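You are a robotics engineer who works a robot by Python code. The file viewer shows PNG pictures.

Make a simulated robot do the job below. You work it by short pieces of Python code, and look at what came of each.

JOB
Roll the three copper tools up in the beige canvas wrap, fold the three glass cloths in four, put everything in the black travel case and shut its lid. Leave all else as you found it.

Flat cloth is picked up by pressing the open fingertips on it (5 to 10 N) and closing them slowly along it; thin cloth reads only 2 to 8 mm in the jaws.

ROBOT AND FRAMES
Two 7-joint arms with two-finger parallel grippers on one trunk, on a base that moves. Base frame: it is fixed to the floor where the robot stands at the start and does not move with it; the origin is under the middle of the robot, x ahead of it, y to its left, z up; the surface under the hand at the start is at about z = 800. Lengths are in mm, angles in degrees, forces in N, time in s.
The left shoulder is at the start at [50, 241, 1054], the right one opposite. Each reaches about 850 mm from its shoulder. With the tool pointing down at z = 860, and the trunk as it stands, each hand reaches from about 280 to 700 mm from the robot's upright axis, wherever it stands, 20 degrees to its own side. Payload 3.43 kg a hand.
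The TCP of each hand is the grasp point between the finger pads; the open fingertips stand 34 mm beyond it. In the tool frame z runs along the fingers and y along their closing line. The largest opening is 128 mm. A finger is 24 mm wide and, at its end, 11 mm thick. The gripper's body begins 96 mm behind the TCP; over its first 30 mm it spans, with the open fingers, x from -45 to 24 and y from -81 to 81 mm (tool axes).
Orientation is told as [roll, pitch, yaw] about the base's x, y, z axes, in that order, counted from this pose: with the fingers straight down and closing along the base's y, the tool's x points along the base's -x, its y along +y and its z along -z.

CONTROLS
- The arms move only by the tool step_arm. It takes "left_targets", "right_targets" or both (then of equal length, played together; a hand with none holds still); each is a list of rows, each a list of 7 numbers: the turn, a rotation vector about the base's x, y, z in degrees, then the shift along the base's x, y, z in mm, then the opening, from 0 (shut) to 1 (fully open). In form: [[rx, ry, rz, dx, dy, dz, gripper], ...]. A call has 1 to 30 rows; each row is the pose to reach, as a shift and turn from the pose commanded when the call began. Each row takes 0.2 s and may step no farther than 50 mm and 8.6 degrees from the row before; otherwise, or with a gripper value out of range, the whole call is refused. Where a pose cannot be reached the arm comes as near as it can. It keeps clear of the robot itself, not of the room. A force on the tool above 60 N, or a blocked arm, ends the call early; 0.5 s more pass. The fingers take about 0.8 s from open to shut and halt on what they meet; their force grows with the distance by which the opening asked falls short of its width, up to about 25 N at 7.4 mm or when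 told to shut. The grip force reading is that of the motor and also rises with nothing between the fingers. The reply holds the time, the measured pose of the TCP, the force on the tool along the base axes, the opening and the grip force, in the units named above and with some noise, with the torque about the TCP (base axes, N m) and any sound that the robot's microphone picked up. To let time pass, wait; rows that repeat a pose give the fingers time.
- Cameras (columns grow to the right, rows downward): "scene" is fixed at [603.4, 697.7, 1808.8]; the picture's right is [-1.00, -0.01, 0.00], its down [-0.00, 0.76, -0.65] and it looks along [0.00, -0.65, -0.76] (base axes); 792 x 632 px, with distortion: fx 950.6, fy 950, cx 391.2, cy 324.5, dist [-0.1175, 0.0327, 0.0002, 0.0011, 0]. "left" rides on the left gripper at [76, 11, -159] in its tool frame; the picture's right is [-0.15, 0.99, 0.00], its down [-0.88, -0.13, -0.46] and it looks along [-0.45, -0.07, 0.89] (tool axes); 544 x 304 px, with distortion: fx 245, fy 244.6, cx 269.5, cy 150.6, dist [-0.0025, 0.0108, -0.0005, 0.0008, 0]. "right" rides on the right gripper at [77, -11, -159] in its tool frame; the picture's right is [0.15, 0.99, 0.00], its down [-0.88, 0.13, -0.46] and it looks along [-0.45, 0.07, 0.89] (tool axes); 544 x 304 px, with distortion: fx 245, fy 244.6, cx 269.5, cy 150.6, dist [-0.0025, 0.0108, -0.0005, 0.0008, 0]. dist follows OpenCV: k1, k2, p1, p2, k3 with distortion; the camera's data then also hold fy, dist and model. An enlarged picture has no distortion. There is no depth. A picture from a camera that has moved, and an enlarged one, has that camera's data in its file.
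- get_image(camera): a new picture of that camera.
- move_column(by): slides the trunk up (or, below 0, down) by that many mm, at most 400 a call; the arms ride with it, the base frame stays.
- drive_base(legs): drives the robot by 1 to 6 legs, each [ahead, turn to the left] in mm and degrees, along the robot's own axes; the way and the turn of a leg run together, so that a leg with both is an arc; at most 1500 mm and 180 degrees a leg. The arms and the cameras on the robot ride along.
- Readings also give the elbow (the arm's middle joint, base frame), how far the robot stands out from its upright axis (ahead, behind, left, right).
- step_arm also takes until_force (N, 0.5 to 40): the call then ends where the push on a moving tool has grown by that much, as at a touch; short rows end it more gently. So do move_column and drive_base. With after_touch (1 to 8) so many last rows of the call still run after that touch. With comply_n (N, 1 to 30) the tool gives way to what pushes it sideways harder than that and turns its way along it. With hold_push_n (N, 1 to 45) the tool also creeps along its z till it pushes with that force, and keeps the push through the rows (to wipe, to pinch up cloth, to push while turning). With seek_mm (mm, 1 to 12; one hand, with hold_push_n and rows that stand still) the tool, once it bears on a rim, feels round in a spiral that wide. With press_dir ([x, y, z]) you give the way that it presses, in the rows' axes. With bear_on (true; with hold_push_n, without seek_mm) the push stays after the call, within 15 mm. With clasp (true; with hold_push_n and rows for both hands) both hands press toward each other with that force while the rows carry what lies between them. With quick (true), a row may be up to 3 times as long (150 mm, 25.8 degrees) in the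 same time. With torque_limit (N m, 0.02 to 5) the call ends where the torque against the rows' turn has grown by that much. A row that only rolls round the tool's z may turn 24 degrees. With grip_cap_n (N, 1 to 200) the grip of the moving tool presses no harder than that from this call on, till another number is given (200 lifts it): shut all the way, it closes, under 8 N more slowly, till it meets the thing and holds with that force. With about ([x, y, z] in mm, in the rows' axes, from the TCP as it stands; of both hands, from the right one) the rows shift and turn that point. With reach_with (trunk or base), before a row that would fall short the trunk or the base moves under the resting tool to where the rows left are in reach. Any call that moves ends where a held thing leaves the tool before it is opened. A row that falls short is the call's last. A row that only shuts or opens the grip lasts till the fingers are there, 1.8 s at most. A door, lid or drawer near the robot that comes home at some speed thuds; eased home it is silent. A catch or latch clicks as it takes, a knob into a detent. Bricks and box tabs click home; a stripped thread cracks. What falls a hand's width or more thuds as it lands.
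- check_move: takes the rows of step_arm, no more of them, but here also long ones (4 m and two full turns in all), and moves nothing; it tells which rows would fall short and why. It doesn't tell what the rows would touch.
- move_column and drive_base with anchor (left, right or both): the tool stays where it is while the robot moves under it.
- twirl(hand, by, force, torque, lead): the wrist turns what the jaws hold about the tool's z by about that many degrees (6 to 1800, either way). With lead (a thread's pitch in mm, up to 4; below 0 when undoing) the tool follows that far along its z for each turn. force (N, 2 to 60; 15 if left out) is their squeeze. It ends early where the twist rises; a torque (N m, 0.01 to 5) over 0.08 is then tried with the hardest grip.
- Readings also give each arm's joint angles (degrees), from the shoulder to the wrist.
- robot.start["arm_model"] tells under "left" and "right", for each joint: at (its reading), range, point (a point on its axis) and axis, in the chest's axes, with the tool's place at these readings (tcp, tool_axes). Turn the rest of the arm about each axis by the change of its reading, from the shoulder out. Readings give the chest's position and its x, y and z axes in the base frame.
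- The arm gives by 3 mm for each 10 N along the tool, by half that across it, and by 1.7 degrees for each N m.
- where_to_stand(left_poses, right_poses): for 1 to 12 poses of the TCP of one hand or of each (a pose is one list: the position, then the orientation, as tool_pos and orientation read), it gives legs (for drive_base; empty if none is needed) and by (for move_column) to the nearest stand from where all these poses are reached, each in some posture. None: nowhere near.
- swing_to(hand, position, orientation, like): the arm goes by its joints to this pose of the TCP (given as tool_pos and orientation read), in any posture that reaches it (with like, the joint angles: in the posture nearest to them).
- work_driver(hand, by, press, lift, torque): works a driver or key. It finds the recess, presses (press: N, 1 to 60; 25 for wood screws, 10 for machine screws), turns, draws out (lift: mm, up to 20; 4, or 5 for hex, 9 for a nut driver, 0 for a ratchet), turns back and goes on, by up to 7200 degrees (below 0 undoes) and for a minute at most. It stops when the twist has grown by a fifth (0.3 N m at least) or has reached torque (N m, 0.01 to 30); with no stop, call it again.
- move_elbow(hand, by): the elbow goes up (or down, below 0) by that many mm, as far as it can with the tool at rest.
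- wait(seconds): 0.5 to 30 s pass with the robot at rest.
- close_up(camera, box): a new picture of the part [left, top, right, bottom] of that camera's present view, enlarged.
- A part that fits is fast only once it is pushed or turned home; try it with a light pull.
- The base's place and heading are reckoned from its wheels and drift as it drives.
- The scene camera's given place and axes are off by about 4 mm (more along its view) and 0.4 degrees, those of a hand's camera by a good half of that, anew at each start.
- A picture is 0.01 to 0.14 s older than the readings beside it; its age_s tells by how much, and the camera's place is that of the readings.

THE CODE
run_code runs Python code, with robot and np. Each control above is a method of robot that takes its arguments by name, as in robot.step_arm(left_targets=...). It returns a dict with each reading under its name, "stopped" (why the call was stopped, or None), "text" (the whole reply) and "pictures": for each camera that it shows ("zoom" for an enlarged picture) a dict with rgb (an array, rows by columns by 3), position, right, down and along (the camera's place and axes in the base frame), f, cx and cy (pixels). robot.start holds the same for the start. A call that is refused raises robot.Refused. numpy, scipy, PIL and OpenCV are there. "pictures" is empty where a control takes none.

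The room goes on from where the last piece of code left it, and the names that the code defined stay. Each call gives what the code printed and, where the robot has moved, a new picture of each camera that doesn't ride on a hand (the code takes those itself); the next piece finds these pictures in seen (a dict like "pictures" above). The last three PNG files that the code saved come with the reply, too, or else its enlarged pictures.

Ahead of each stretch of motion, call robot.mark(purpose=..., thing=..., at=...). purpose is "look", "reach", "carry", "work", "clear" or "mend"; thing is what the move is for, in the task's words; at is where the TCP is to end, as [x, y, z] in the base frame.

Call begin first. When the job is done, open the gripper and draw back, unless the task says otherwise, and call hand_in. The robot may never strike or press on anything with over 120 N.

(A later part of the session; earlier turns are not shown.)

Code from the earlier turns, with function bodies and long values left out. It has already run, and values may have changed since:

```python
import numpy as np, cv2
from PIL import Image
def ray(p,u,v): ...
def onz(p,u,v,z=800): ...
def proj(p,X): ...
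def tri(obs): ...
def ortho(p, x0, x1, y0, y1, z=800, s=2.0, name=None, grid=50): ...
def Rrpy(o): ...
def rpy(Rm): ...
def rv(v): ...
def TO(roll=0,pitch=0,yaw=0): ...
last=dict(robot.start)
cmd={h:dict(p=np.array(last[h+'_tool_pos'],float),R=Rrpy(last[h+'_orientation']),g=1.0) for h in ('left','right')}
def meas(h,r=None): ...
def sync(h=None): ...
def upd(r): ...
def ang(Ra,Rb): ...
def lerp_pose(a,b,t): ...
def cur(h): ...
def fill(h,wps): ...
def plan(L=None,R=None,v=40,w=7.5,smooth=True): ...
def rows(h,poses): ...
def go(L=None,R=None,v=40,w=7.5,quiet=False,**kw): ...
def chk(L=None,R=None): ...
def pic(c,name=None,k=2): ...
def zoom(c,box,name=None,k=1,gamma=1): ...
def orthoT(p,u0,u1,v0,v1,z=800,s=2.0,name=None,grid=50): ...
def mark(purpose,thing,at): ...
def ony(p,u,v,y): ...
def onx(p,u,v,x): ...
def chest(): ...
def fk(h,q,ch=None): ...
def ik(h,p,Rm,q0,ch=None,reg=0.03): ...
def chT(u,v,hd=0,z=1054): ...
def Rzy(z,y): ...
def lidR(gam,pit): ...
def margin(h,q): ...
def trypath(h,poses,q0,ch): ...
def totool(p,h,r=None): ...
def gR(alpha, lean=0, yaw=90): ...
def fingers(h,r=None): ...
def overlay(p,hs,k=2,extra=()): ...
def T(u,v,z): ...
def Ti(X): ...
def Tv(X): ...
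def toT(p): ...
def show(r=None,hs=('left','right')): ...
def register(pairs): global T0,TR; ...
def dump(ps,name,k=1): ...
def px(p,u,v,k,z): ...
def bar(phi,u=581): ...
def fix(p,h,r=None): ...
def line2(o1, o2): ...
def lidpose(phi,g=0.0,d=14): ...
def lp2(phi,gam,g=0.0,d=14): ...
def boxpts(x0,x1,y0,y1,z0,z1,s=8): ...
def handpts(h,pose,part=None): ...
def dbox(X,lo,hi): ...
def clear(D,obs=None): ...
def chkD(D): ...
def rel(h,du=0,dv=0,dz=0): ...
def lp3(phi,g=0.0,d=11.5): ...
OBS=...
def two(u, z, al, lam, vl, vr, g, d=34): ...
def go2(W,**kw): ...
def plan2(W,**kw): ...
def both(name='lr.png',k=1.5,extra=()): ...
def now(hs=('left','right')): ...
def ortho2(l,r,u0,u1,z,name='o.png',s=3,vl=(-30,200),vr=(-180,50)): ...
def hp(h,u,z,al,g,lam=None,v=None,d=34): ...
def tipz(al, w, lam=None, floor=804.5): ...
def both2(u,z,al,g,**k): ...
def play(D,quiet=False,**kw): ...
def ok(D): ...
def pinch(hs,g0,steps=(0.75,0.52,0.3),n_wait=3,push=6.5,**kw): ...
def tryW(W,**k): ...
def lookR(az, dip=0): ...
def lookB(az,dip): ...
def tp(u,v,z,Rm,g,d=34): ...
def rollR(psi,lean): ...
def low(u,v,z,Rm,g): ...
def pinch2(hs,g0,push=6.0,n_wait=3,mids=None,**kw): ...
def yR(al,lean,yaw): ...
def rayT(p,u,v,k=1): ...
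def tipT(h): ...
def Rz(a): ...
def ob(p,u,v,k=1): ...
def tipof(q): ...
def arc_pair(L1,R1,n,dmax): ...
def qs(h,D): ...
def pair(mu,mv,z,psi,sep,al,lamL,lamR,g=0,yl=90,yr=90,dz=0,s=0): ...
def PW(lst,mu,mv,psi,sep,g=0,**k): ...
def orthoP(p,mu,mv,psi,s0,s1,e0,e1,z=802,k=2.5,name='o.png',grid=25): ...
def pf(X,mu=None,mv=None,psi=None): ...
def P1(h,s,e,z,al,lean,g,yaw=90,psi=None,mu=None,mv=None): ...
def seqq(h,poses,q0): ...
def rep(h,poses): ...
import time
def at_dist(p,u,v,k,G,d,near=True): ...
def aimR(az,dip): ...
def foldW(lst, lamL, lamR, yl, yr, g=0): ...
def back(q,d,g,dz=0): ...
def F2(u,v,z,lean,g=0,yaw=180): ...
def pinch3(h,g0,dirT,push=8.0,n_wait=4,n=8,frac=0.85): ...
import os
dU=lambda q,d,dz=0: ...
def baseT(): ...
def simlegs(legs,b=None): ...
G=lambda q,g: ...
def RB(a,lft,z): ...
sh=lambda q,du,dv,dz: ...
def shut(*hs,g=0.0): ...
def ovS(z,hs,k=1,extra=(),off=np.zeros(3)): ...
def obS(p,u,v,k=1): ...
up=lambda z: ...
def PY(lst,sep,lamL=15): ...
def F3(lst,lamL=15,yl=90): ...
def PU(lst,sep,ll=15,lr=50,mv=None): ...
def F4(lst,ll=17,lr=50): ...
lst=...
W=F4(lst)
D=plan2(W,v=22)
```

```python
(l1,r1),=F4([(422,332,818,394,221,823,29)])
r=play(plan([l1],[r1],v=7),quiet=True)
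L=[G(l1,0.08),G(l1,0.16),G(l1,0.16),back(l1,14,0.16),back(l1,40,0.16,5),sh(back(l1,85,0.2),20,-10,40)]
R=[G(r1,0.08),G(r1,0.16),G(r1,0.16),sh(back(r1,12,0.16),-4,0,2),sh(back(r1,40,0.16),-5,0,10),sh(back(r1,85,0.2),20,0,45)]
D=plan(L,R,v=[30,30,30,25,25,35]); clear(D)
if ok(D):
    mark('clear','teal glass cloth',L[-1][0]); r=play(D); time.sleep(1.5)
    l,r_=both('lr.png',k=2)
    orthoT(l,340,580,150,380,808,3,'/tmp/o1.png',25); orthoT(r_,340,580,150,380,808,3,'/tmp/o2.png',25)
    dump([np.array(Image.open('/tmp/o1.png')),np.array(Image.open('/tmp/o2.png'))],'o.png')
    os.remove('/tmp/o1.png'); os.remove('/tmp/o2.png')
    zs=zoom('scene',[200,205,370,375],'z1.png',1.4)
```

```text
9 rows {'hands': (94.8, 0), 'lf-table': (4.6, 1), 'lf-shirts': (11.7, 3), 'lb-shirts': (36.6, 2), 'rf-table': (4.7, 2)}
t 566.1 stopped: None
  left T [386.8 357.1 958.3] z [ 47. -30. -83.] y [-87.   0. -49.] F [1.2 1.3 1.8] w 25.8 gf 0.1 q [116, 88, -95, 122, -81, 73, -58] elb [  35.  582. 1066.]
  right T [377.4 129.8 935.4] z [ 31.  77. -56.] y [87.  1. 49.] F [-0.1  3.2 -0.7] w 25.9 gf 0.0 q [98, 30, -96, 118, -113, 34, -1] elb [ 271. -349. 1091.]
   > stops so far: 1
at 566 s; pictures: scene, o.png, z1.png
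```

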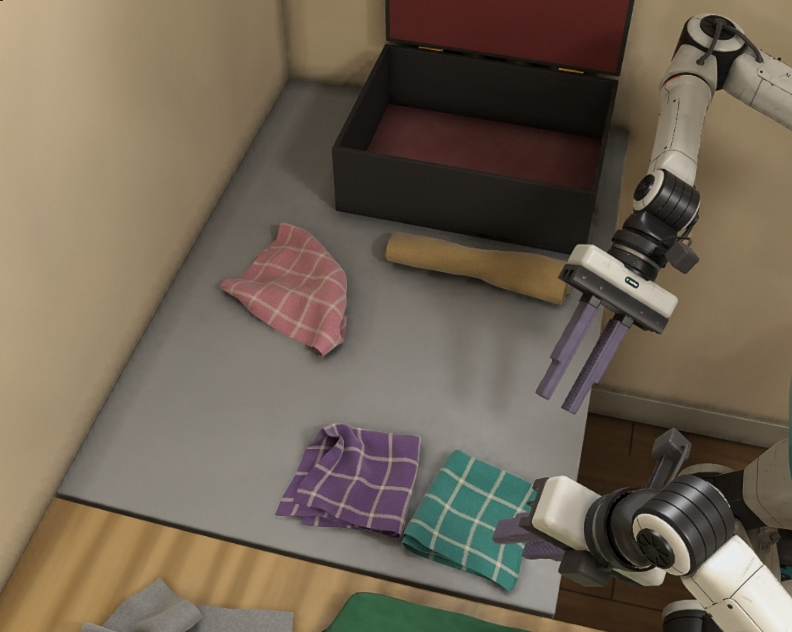

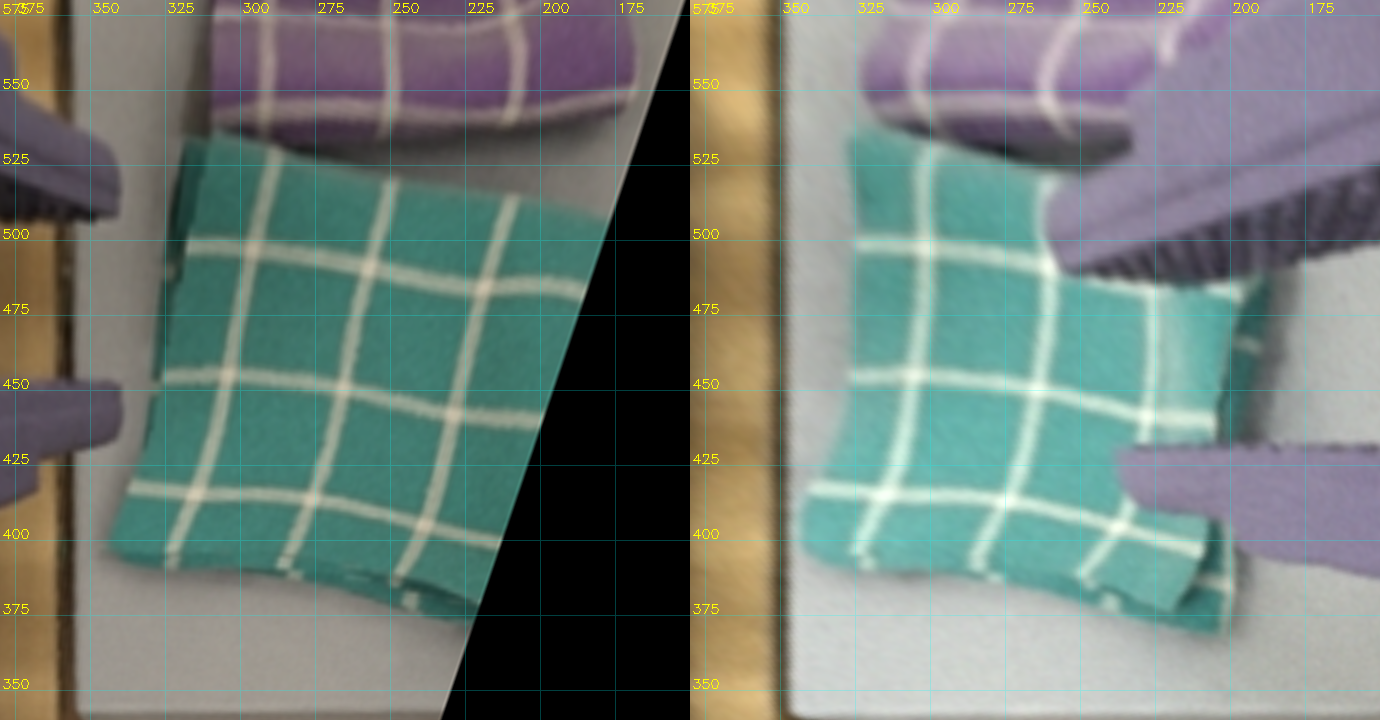

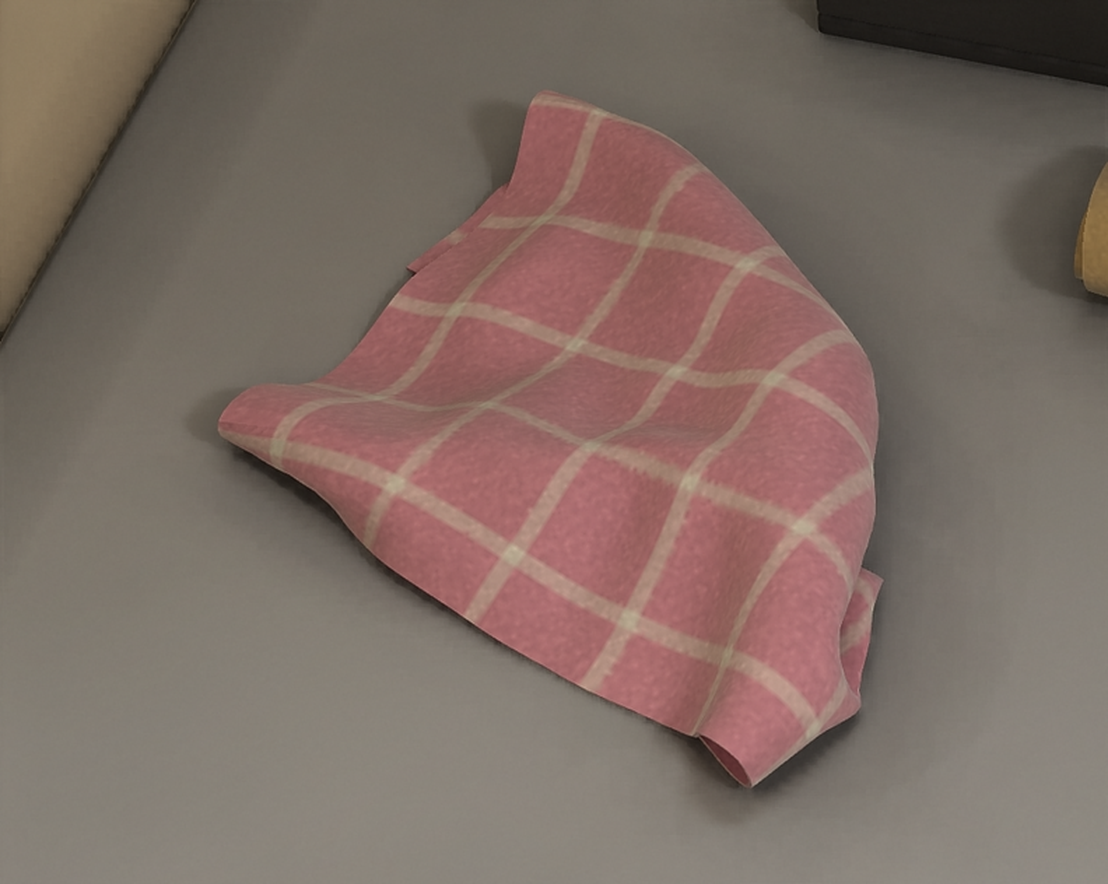

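View /workdir/runs/start0/lr.png

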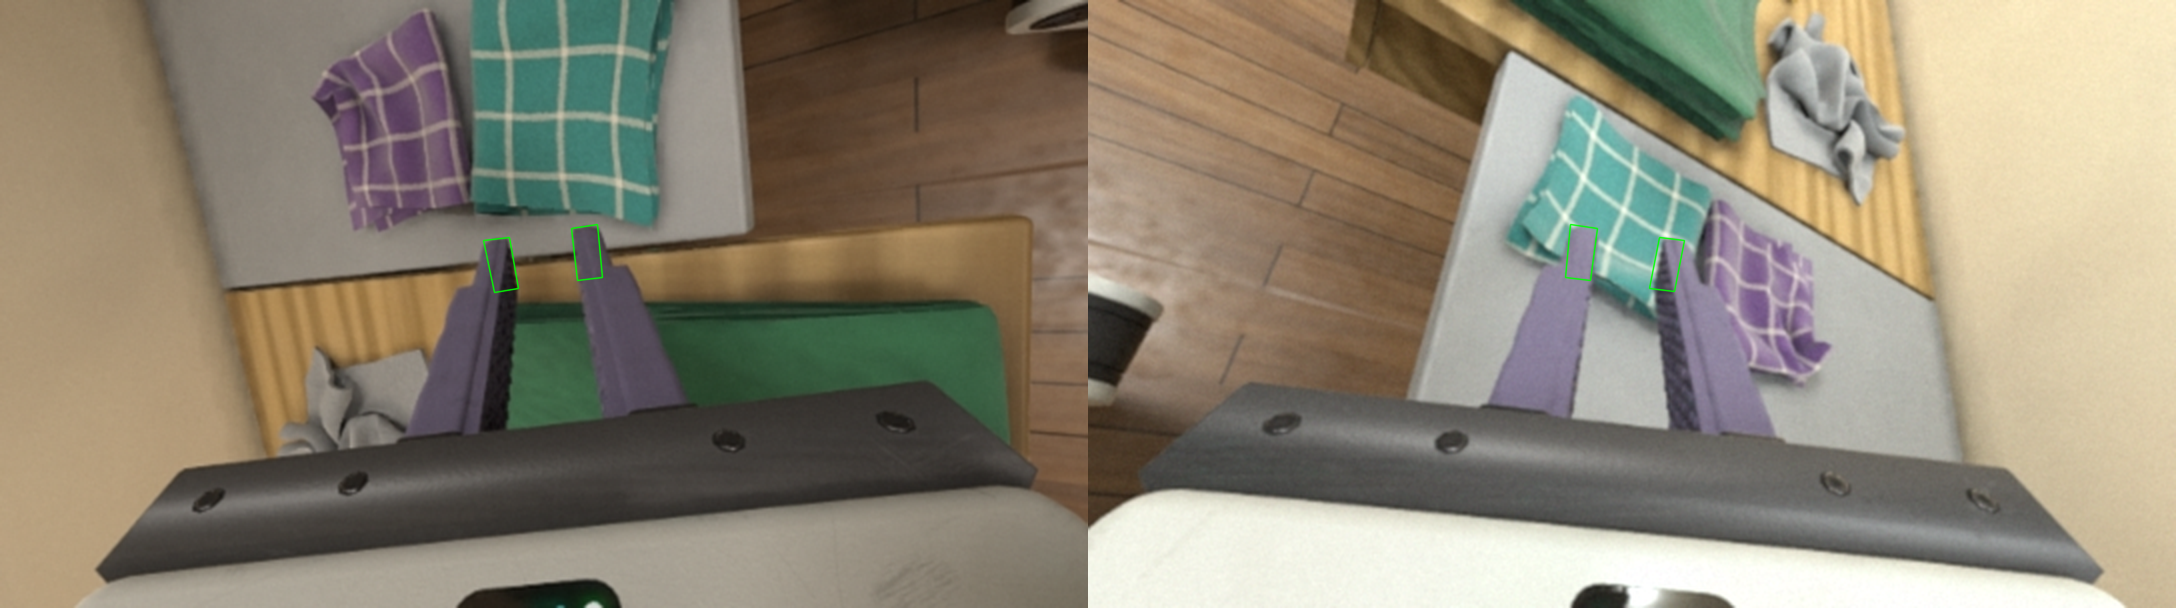

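```python
import inspect, time
print(OBS)
s=pic('scene','s.png',1.5)
```

```text
{'case': ([386, -510, 700], [776, -221, 923]), 'lid': ([386, -535, 920], [776, -508, 1215]), 'table': ([345, -560, 770], [970, 1500, 800]), 'wall': ([960, -900, 0], [1100, 1500, 2500]), 'rwall': ([-900, -700, 0], [1100, -550, 2500]), 'shirts': ([250, 375, 800], [605, 680, 853])}
at 566 s; pictures: s.png
```

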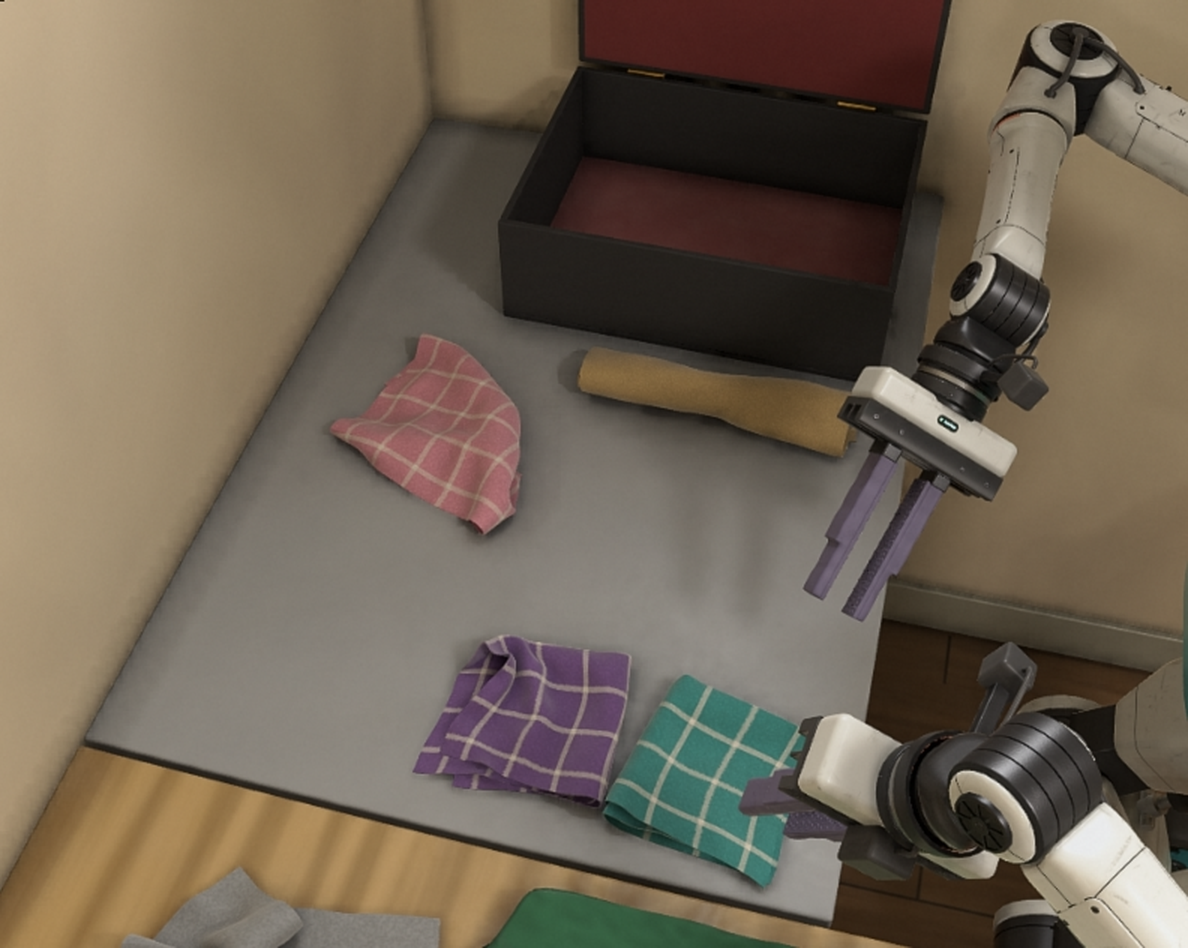

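```python
zs=zoom('scene',[205,205,385,370],'z.png',1.5)
print(zs['rgb'].shape)
orthoT(zs,660,920,-160,110,z=805,s=3.5,name='o.png',grid=50)
l,r=both()
show()
```

```text
(632, 792, 3)
t 566.1 stopped: None
  left T [386.8 357.1 958.3] z [ 47. -30. -83.] y [-87.   0. -49.] F [1.2 1.3 1.8] w 25.8 gf 0.1 q [116, 88, -95, 122, -81, 73, -58] elb [  35.  582. 1066.]
  right T [377.4 129.8 935.4] z [ 31.  77. -56.] y [87.  1. 49.] F [-0.1  3.2 -0.7] w 25.9 gf 0.0 q [98, 30, -96, 118, -113, 34, -1] elb [ 271. -349. 1091.]
   > stops so far: 1
at 566 s; pictures: z.png, o.png, lr.png
```

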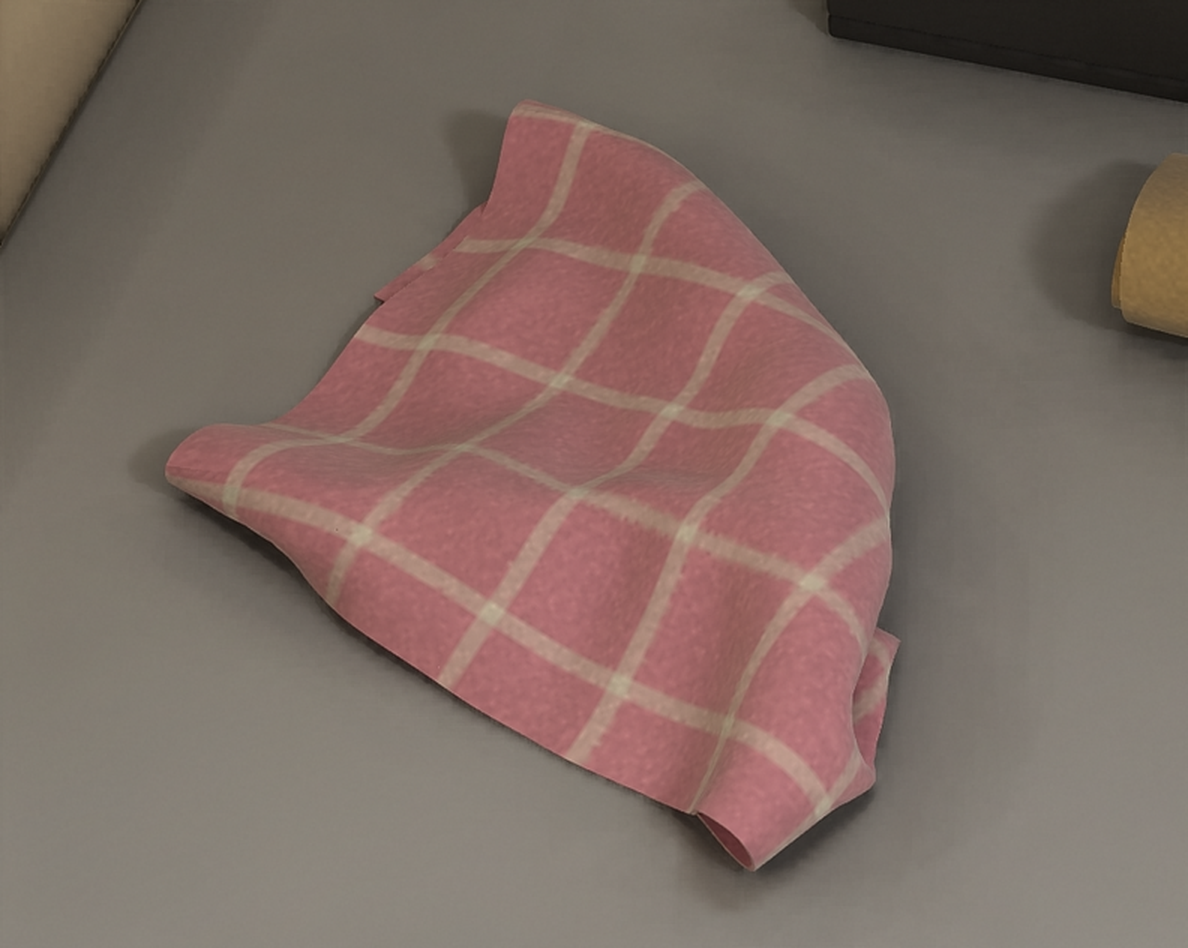

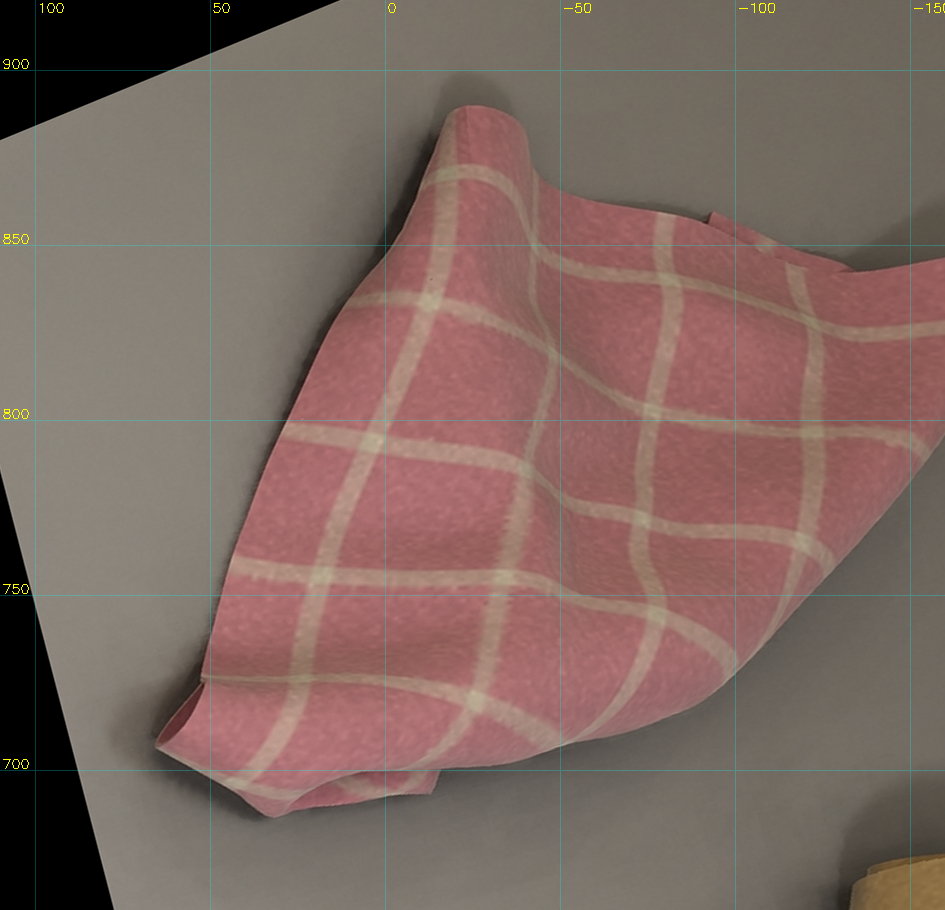

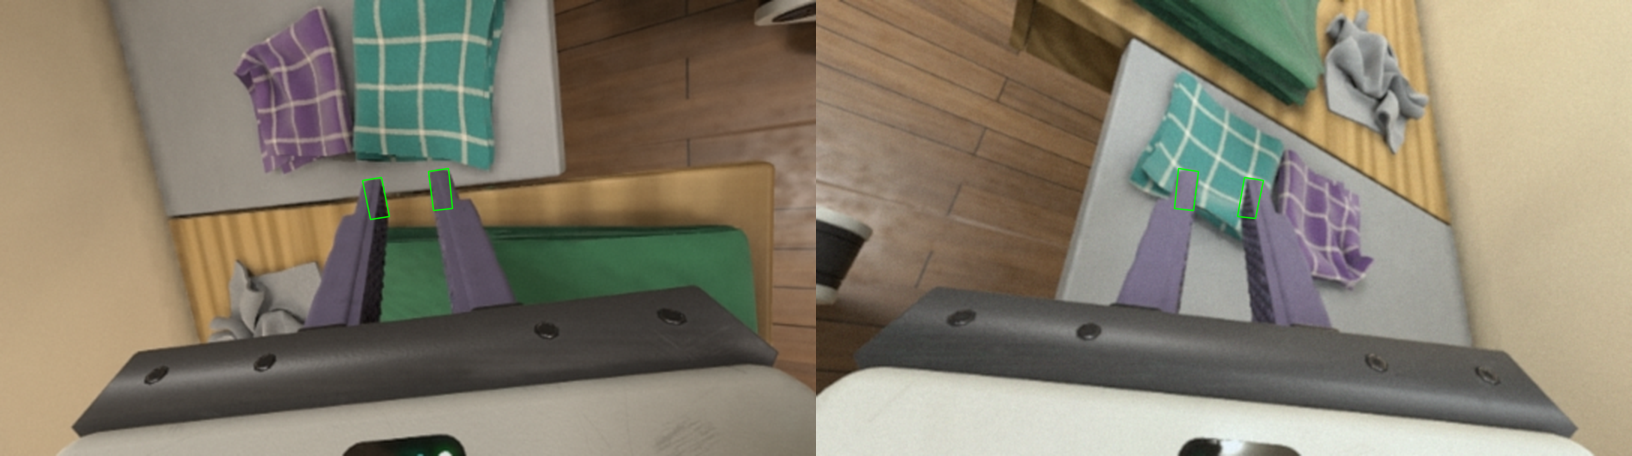

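```python
z1=zoom('scene',[295,300,370,360]); z2=zoom('scene',[210,255,285,315])
print(toT(s)['position'])
dump([z1['rgb'],z2['rgb']],'z.png')
```

```text
[ 413.1  824.8 1808.8]
at 566 s; pictures: z.png
```

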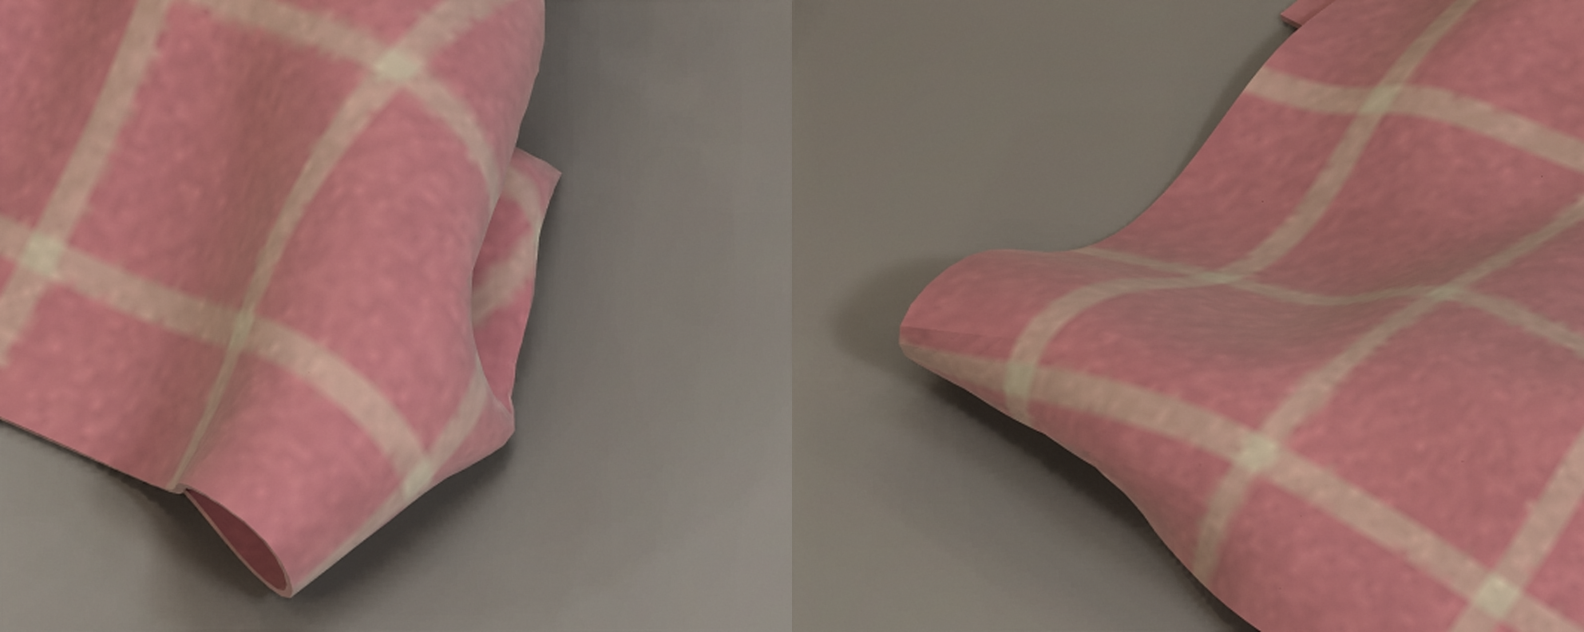

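```python
Rg=Rz(-20)@gR(35,0,90)
Lg=tp(700,60,804,Rg,0.3); Lp=back(Lg,95,0.3,dz=10)
rep('left',[Lp,Lg])
for al in (20,25,30):
    rep('left',[Lp,tp(700,60,804,Rz(-20)@gR(al,0,90),0.3)])
for dip in (15,0,-15):
    for az in (60,80,100):
        print(dip,az); rep('right',[tp(400,-60,1020,aimR(az,dip),0.2)])
print('hold')
for z in (1220,1300):
    for al,le in((30,0),(45,0),(30,25),(10,40)):
        print(z,al,le); rep('left',[Lp,tp(400,60,z,gR(al,le,90),0)])
```

```text
   l [649.  79. 892.] 0.0 24 [102, 19, -100, 70, -97, 59, -54] [ 298.  351. 1115.]
   l [700.  60. 804.] 0.0 30 [91, 7, -100, 47, -97, 51, -64] [ 314.  290. 1058.]
   l [649.  79. 892.] 0.0 24 [102, 19, -100, 70, -97, 59, -54] [ 298.  351. 1115.]
   l [700.  60. 804.] 15.6 6 [90, -12, -94, 8, -87, 65, -89] [ 301.  185. 1053.]
   l [649.  79. 892.] 0.0 24 [102, 19, -100, 70, -97, 59, -54] [ 298.  351. 1115.]
   l [700.  60. 804.] 2.3 6 [90, -12, -93, 8, -87, 64, -89] [ 302.  188. 1051.]
   l [649.  79. 892.] 0.0 24 [102, 19, -100, 70, -97, 59, -54] [ 298.  351. 1115.]
   l [700.  60. 804.] 0.0 24 [91, 1, -98, 35, -92, 57, -73] [ 314.  257. 1056.]
15 60
   r [ 400.  -60. 1020.] 0.0 12 [91, 79, -83, 132, -65, 22, -21] [  71. -510. 1058.]
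15 80
   r [ 400.  -60. 1020.] 0.0 23 [75, 69, -66, 112, -34, 47, -58] [ 118. -493. 1030.]
15 100
   r [ 400.  -60. 1020.] 0.0 27 [75, 54, -62, 89, -30, 75, -69] [ 187. -450. 1012.]
0 60
   r [ 400.  -60. 1020.] 0.2 12 [32, 75, -34, 132, -44, 13, -56] [  54. -506.  986.]
0 80
   r [ 400.  -60. 1020.] 0.1 23 [50, 67, -48, 111, -22, 44, -77] [ 104. -489.  978.]
0 100
   r [ 400.  -60. 1020.] 0.1 27 [60, 52, -53, 88, -22, 73, -78] [ 176. -445.  964.]
-15 60
   r [ 400.  -60. 1020.] 0.0 15 [79, 76, -101, 128, -118, -31, 12] [  83. -506. 1034.]
-15 80
   r [ 400.  -60. 1020.] 0.1 23 [28, 56, -30, 109, -18, 47, -89] [  95. -460.  901.]
-15 100
   r [ 400.  -60. 1020.] 0.1 27 [47, 46, -44, 86, -16, 74, -85] [ 167. -425.  912.]
hold
1220 30 0
   l [649.  79. 892.] 0.0 24 [102, 19, -100, 70, -97, 59, -54] [ 298.  351. 1115.]
   l [ 400.   60. 1220.] 0.0 8 [143, 10, -85, 70, -71, 107, -26] [ 187.  308. 1303.]
1220 45 0
   l [649.  79. 892.] 0.0 24 [102, 19, -100, 70, -97, 59, -54] [ 298.  351. 1115.]
   l [ 400.   60. 1220.] 0.0 16 [145, 16, -84, 89, -81, 99, -16] [ 176.  339. 1304.]
1220 30 25
   l [649.  79. 892.] 0.0 24 [102, 19, -100, 70, -97, 59, -54] [ 298.  351. 1115.]
   l [ 400.   60. 1220.] 0.0 26 [135, 29, -77, 85, -66, 89, -28] [ 199.  406. 1257.]
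1220 10 40
   l [649.  79. 892.] 0.0 24 [102, 19, -100, 70, -97, 59, -54] [ 298.  351. 1115.]
   l [ 400.   60. 1220.] 0.0 24 [126, 30, -74, 72, -51, 91, -32] [ 226.  410. 1224.]
1300 30 0
   l [649.  79. 892.] 0.0 24 [102, 19, -100, 70, -97, 59, -54] [ 298.  351. 1115.]
   l [ 400.   60. 1300.] 0.0 3 [152, -1, -93, 40, -66, 112, -44] [ 148.  246. 1328.]
1300 45 0
   l [649.  79. 892.] 0.0 24 [102, 19, -100, 70, -97, 59, -54] [ 298.  351. 1115.]
   l [ 400.   60. 1300.] 0.0 10 [150, 10, -83, 68, -79, 105, -29] [ 155.  304. 1324.]
1300 30 25
   l [649.  79. 892.] 0.0 24 [102, 19, -100, 70, -97, 59, -54] [ 298.  351. 1115.]
   l [ 400.   60. 1300.] 0.0 16 [142, 20, -76, 62, -64, 99, -36] [ 185.  357. 1292.]
1300 10 40
   l [649.  79. 892.] 0.0 24 [102, 19, -100, 70, -97, 59, -54] [ 298.  351. 1115.]
   l [ 400.   60. 1300.] 0.0 11 [135, 18, -72, 46, -51, 104, -37] [ 215.  349. 1270.]
at 566 s; pictures: none, as the robot has not moved
```

```python
Rw=tp(385,-20,1000,aimR(95,8),0.2)
Rg=Rz(-20)@gR(32,0,90)
Lg=tp(700,60,804,Rg,0.3); Lp=back(Lg,95,0.3,dz=10)
Lm=tp(520,250,960,Rz(-10)@gR(32,10,90),0.25)
Rm_=lerp_pose(cur('right'),Rw,0.75)
D=plan(L=[Lm,Lp],R=[Rm_,Rw],v=35)
clear(D); qs('left',D); qs('right',D)
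E,M,el,Q=trypath('right',[(q[0],q[1]) for q in D['right']],last['right_joint angles'],chest()); print(el.round()[::2])
print(ok(D))
```

```text
12 rows {'hands': (101.2, 11), 'rb-case': (56.1, 11)}
left 0.0 24.3 [ 103.   16. -100.   63.  -92.   62.  -58.] [ 301.  334. 1118.]
right 0.0 25.3 [ 65.  56. -60. 101. -29.  59. -72.] [ 167. -458.  984.]
[[ 252. -383. 1080.]
 [ 214. -429. 1026.]
 [ 183. -449.  996.]
 [ 178. -452.  992.]
 [ 173. -455.  988.]
 [ 169. -457.  985.]]
True
at 566 s; pictures: scene
```

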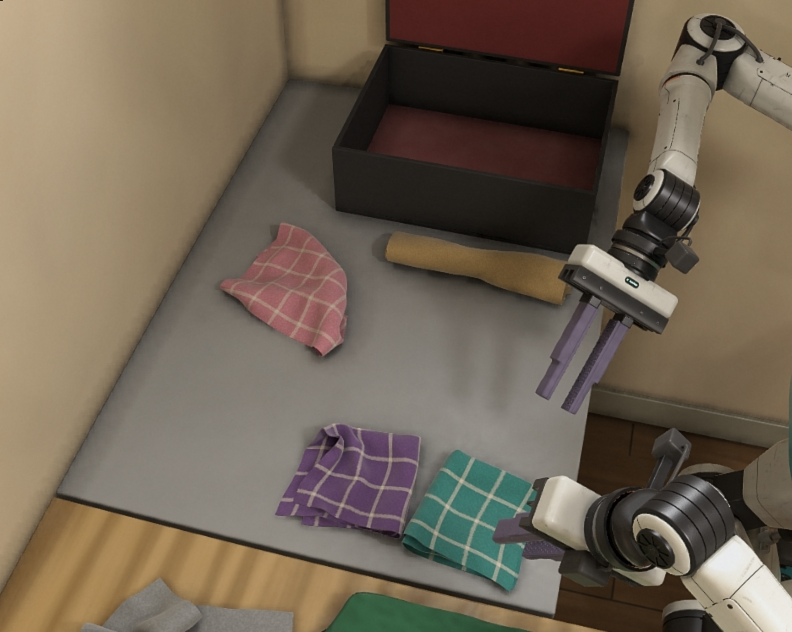

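```python
mark('reach','pink glass cloth',Lg[0])
r=play(D)
l=fix(pic('left'),'left')
c=proj(toT(l),np.array([700,45,812.]))[0]; print(c)
zl=fix(zoom('left',[c[0]-90,c[1]-50,c[0]+90,c[1]+50]),'left')
zs=zoom('scene',[285,290,375,365])
dump([up(zl),zs['rgb']],'z.png')
Image.fromarray(overlay(l,['left'],2.5,())).save('l.png')
```

```text
t 569.0 stopped: None
  left T [635.7  83.6 923.5] z [ 49. -19. -85.] y [-80.  29. -53.] F [ 1.  -1.4 -0.9] w 36.8 gf 0.0 q [104, 16, -102, 63, -90, 61, -59] elb [ 300.  334. 1124.]
  right T [ 388.1  -53.8 1005. ] z [ -8.  99. -14.] y [100.   8.   0.] F [-0.7  2.5 -0.1] w 25.9 gf 0.0 q [68, 57, -65, 101, -25, 58, -74] elb [ 167. -461.  995.]
   > stops so far: 1
[266.3  87.7]
at 569 s; pictures: scene, z.png, l.png
```

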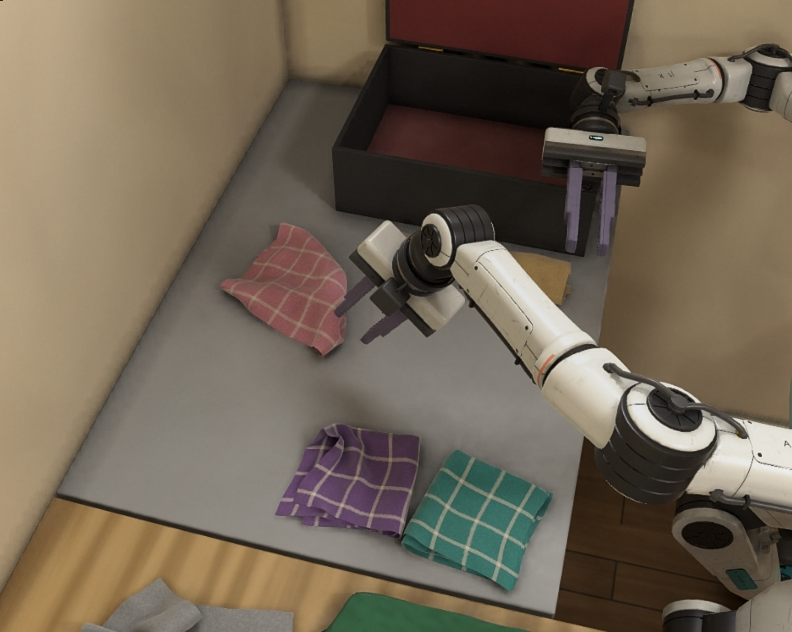

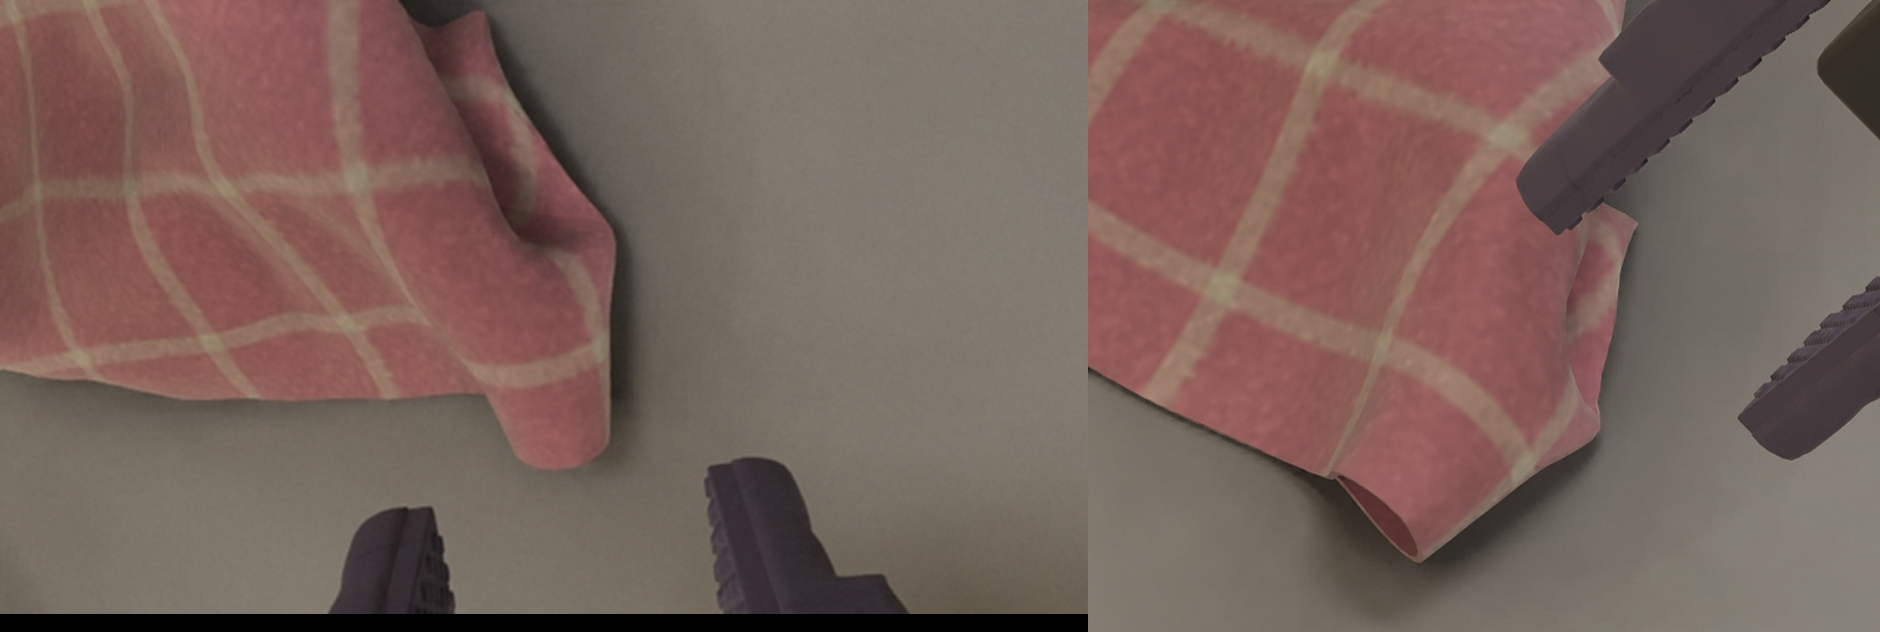

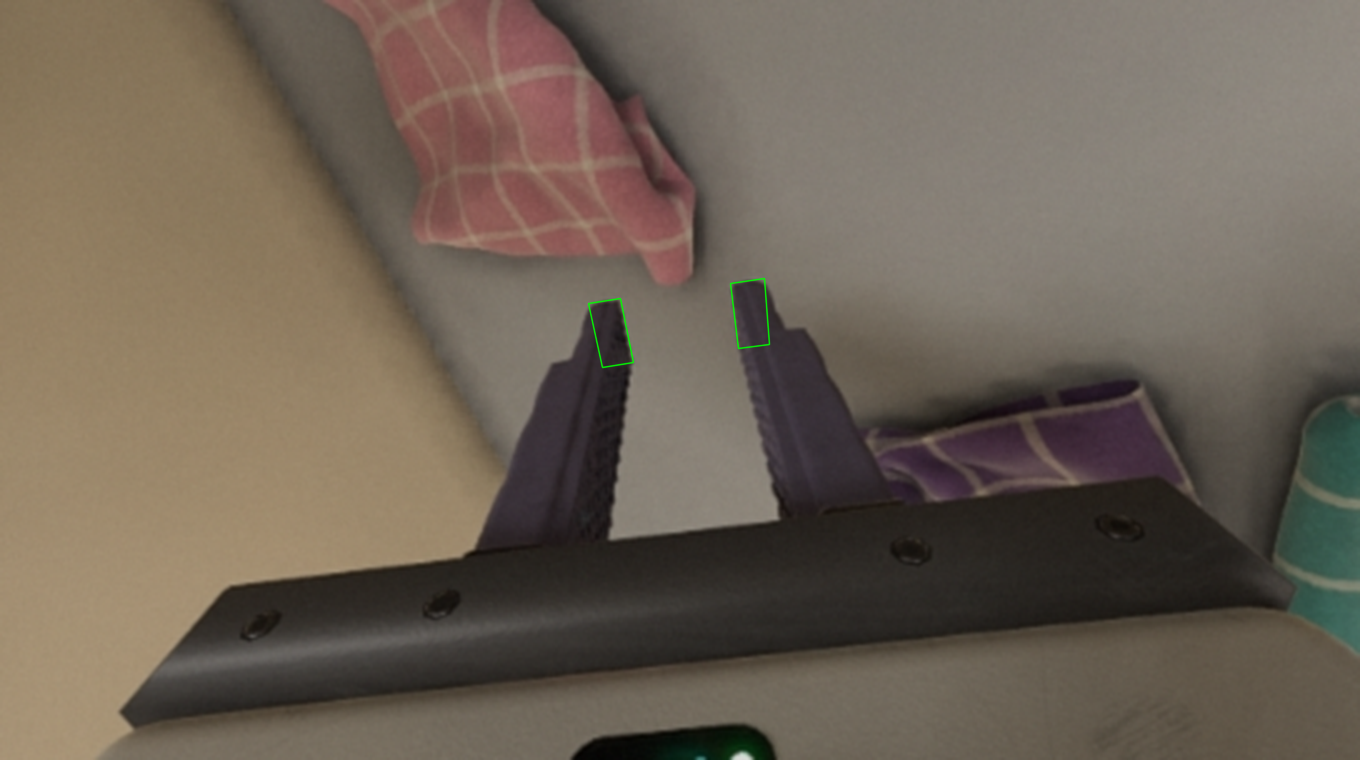

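```python
k=1088/zl['rgb'].shape[1]
for n,a,b in [('s1x6',(600,352),(434,470)),('tube end near',(606,445),(332,558)),('near bump',(614,235),(510,425)),('s1x4',(345,323),(134,287)),('flap',(485,14),(548,222))]:
    print(n,tri([ob(zl,*a,k),obS(zs,*b)]))
```

```text
s1x6 (array([688.2,  56.6, 816. ]), [1.3, 1.3])
tube end near (array([700.1,  74.1, 810.8]), [1.2, 1.2])
near bump (array([681. ,  38. , 807.2]), [0.7, 0.7])
s1x4 (array([747.6,  29.4, 813.2]), [1.1, 1.1])
flap (array([688.1,  -7.8, 805.1]), [1.1, 1.1])
at 569 s; pictures: none, as the robot has not moved
```

```python
Rg=Rz(-15)@gR(30,0,90)
ydir=-Tv(Rg[:,1]*1000)/1000; print(ydir)
N=np.array([688,57,807.])
def gp(w,adv=0): 
    c=N+ydir*(w/2)+np.array([ydir[0],ydir[1],0])*adv
    return tp(*c,Rg,w/128)
Lg=gp(44)
D=plan(L=[sh(back(Lg,30,Lg[2]),0,0,5),Lg],v=[30,10])
if ok(D): 
    r=play(D)
    l=fix(pic('left'),'left'); Image.fromarray(overlay(l,['left'],2.5,())).save('l.png')
```

```text
[ 0.8 -0.2  0.5]
t 570.7 stopped: None
  left T [689.4  57.1 847.3] z [ 48. -13. -87.] y [-84.  22. -50.] F [ 2.3  0.4 -0.2] w 44.8 gf 0.1 q [92, -4, -101, 28, -88, 58, -70] elb [ 311.  231. 1065.]
   > stops so far: 1
at 571 s; pictures: scene, l.png
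```

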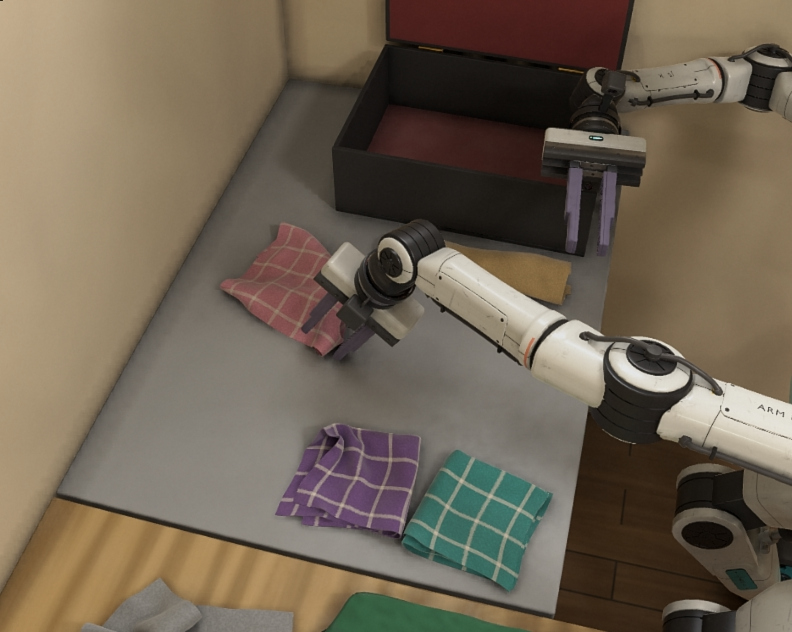

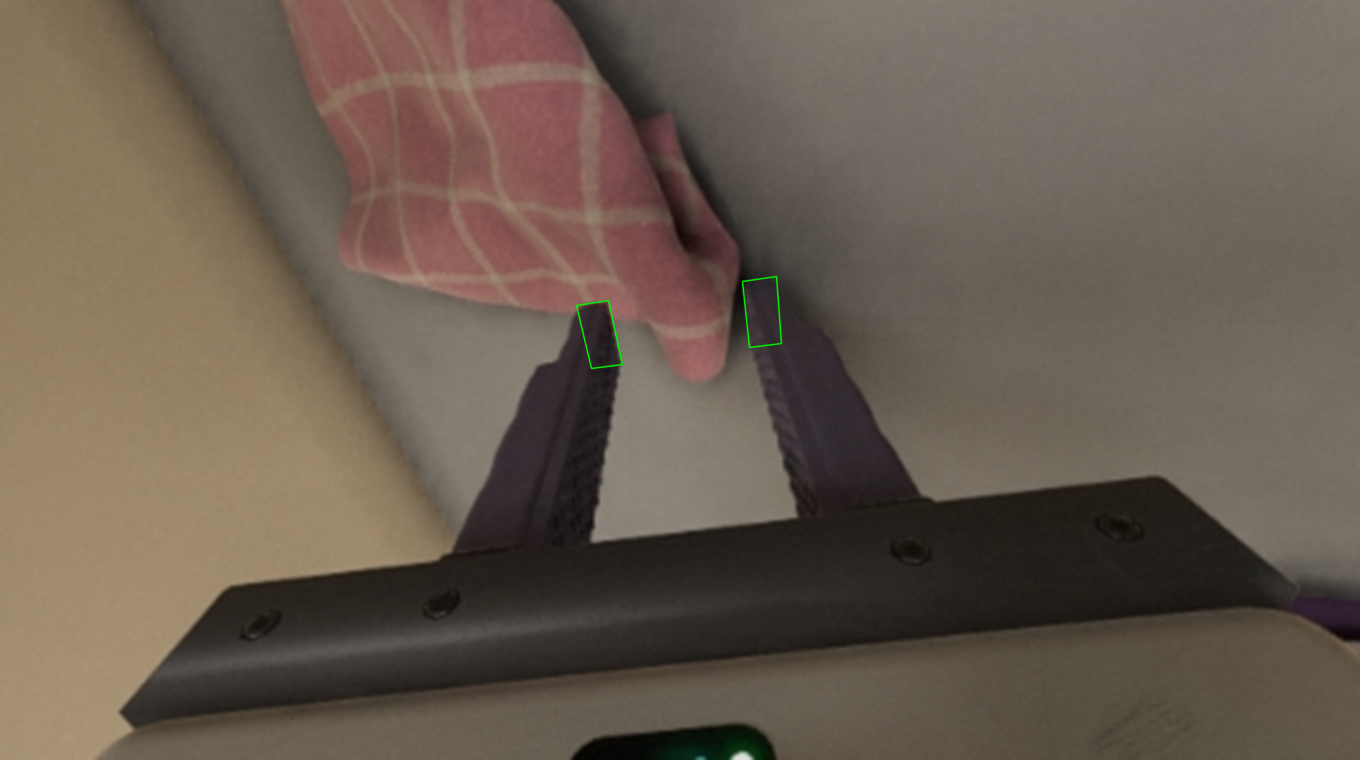

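```python
D={'left':[gp(36,4),gp(28,8),gp(20,12),gp(13,15),gp(13,15)]}
r=play(D)
q=sh(cur('left'),0,0,-2.5)
r=upd(robot.step_arm(left_targets=[[0,0,0,0,0,-2.5,0.0]])); cmd['left'].update(p=q[0],g=0.0); show(r,('left',))
l=fix(pic('left'),'left'); Image.fromarray(overlay(l,['left'],2.5,())).save('l.png')
```

```text
t 571.9 stopped: None
  left T [689.   57.4 839.2] z [ 48. -13. -87.] y [-84.  22. -50.] F [ 1.  -0.7 -0.5] w 11.1 gf 0.7 q [92, -3, -102, 28, -89, 57, -70] elb [ 311.  232. 1061.]
   > stops so far: 1
t 572.4 stopped: None
  left T [689.1  57.3 838. ] z [ 48. -13. -87.] y [-84.  22. -50.] F [ 1.8 -0.2  1.1] w 2.9 gf 6.8 q [92, -3, -102, 28, -89, 57, -70] elb [ 312.  231. 1060.]
   > stops so far: 1
at 572 s; pictures: scene, l.png
```

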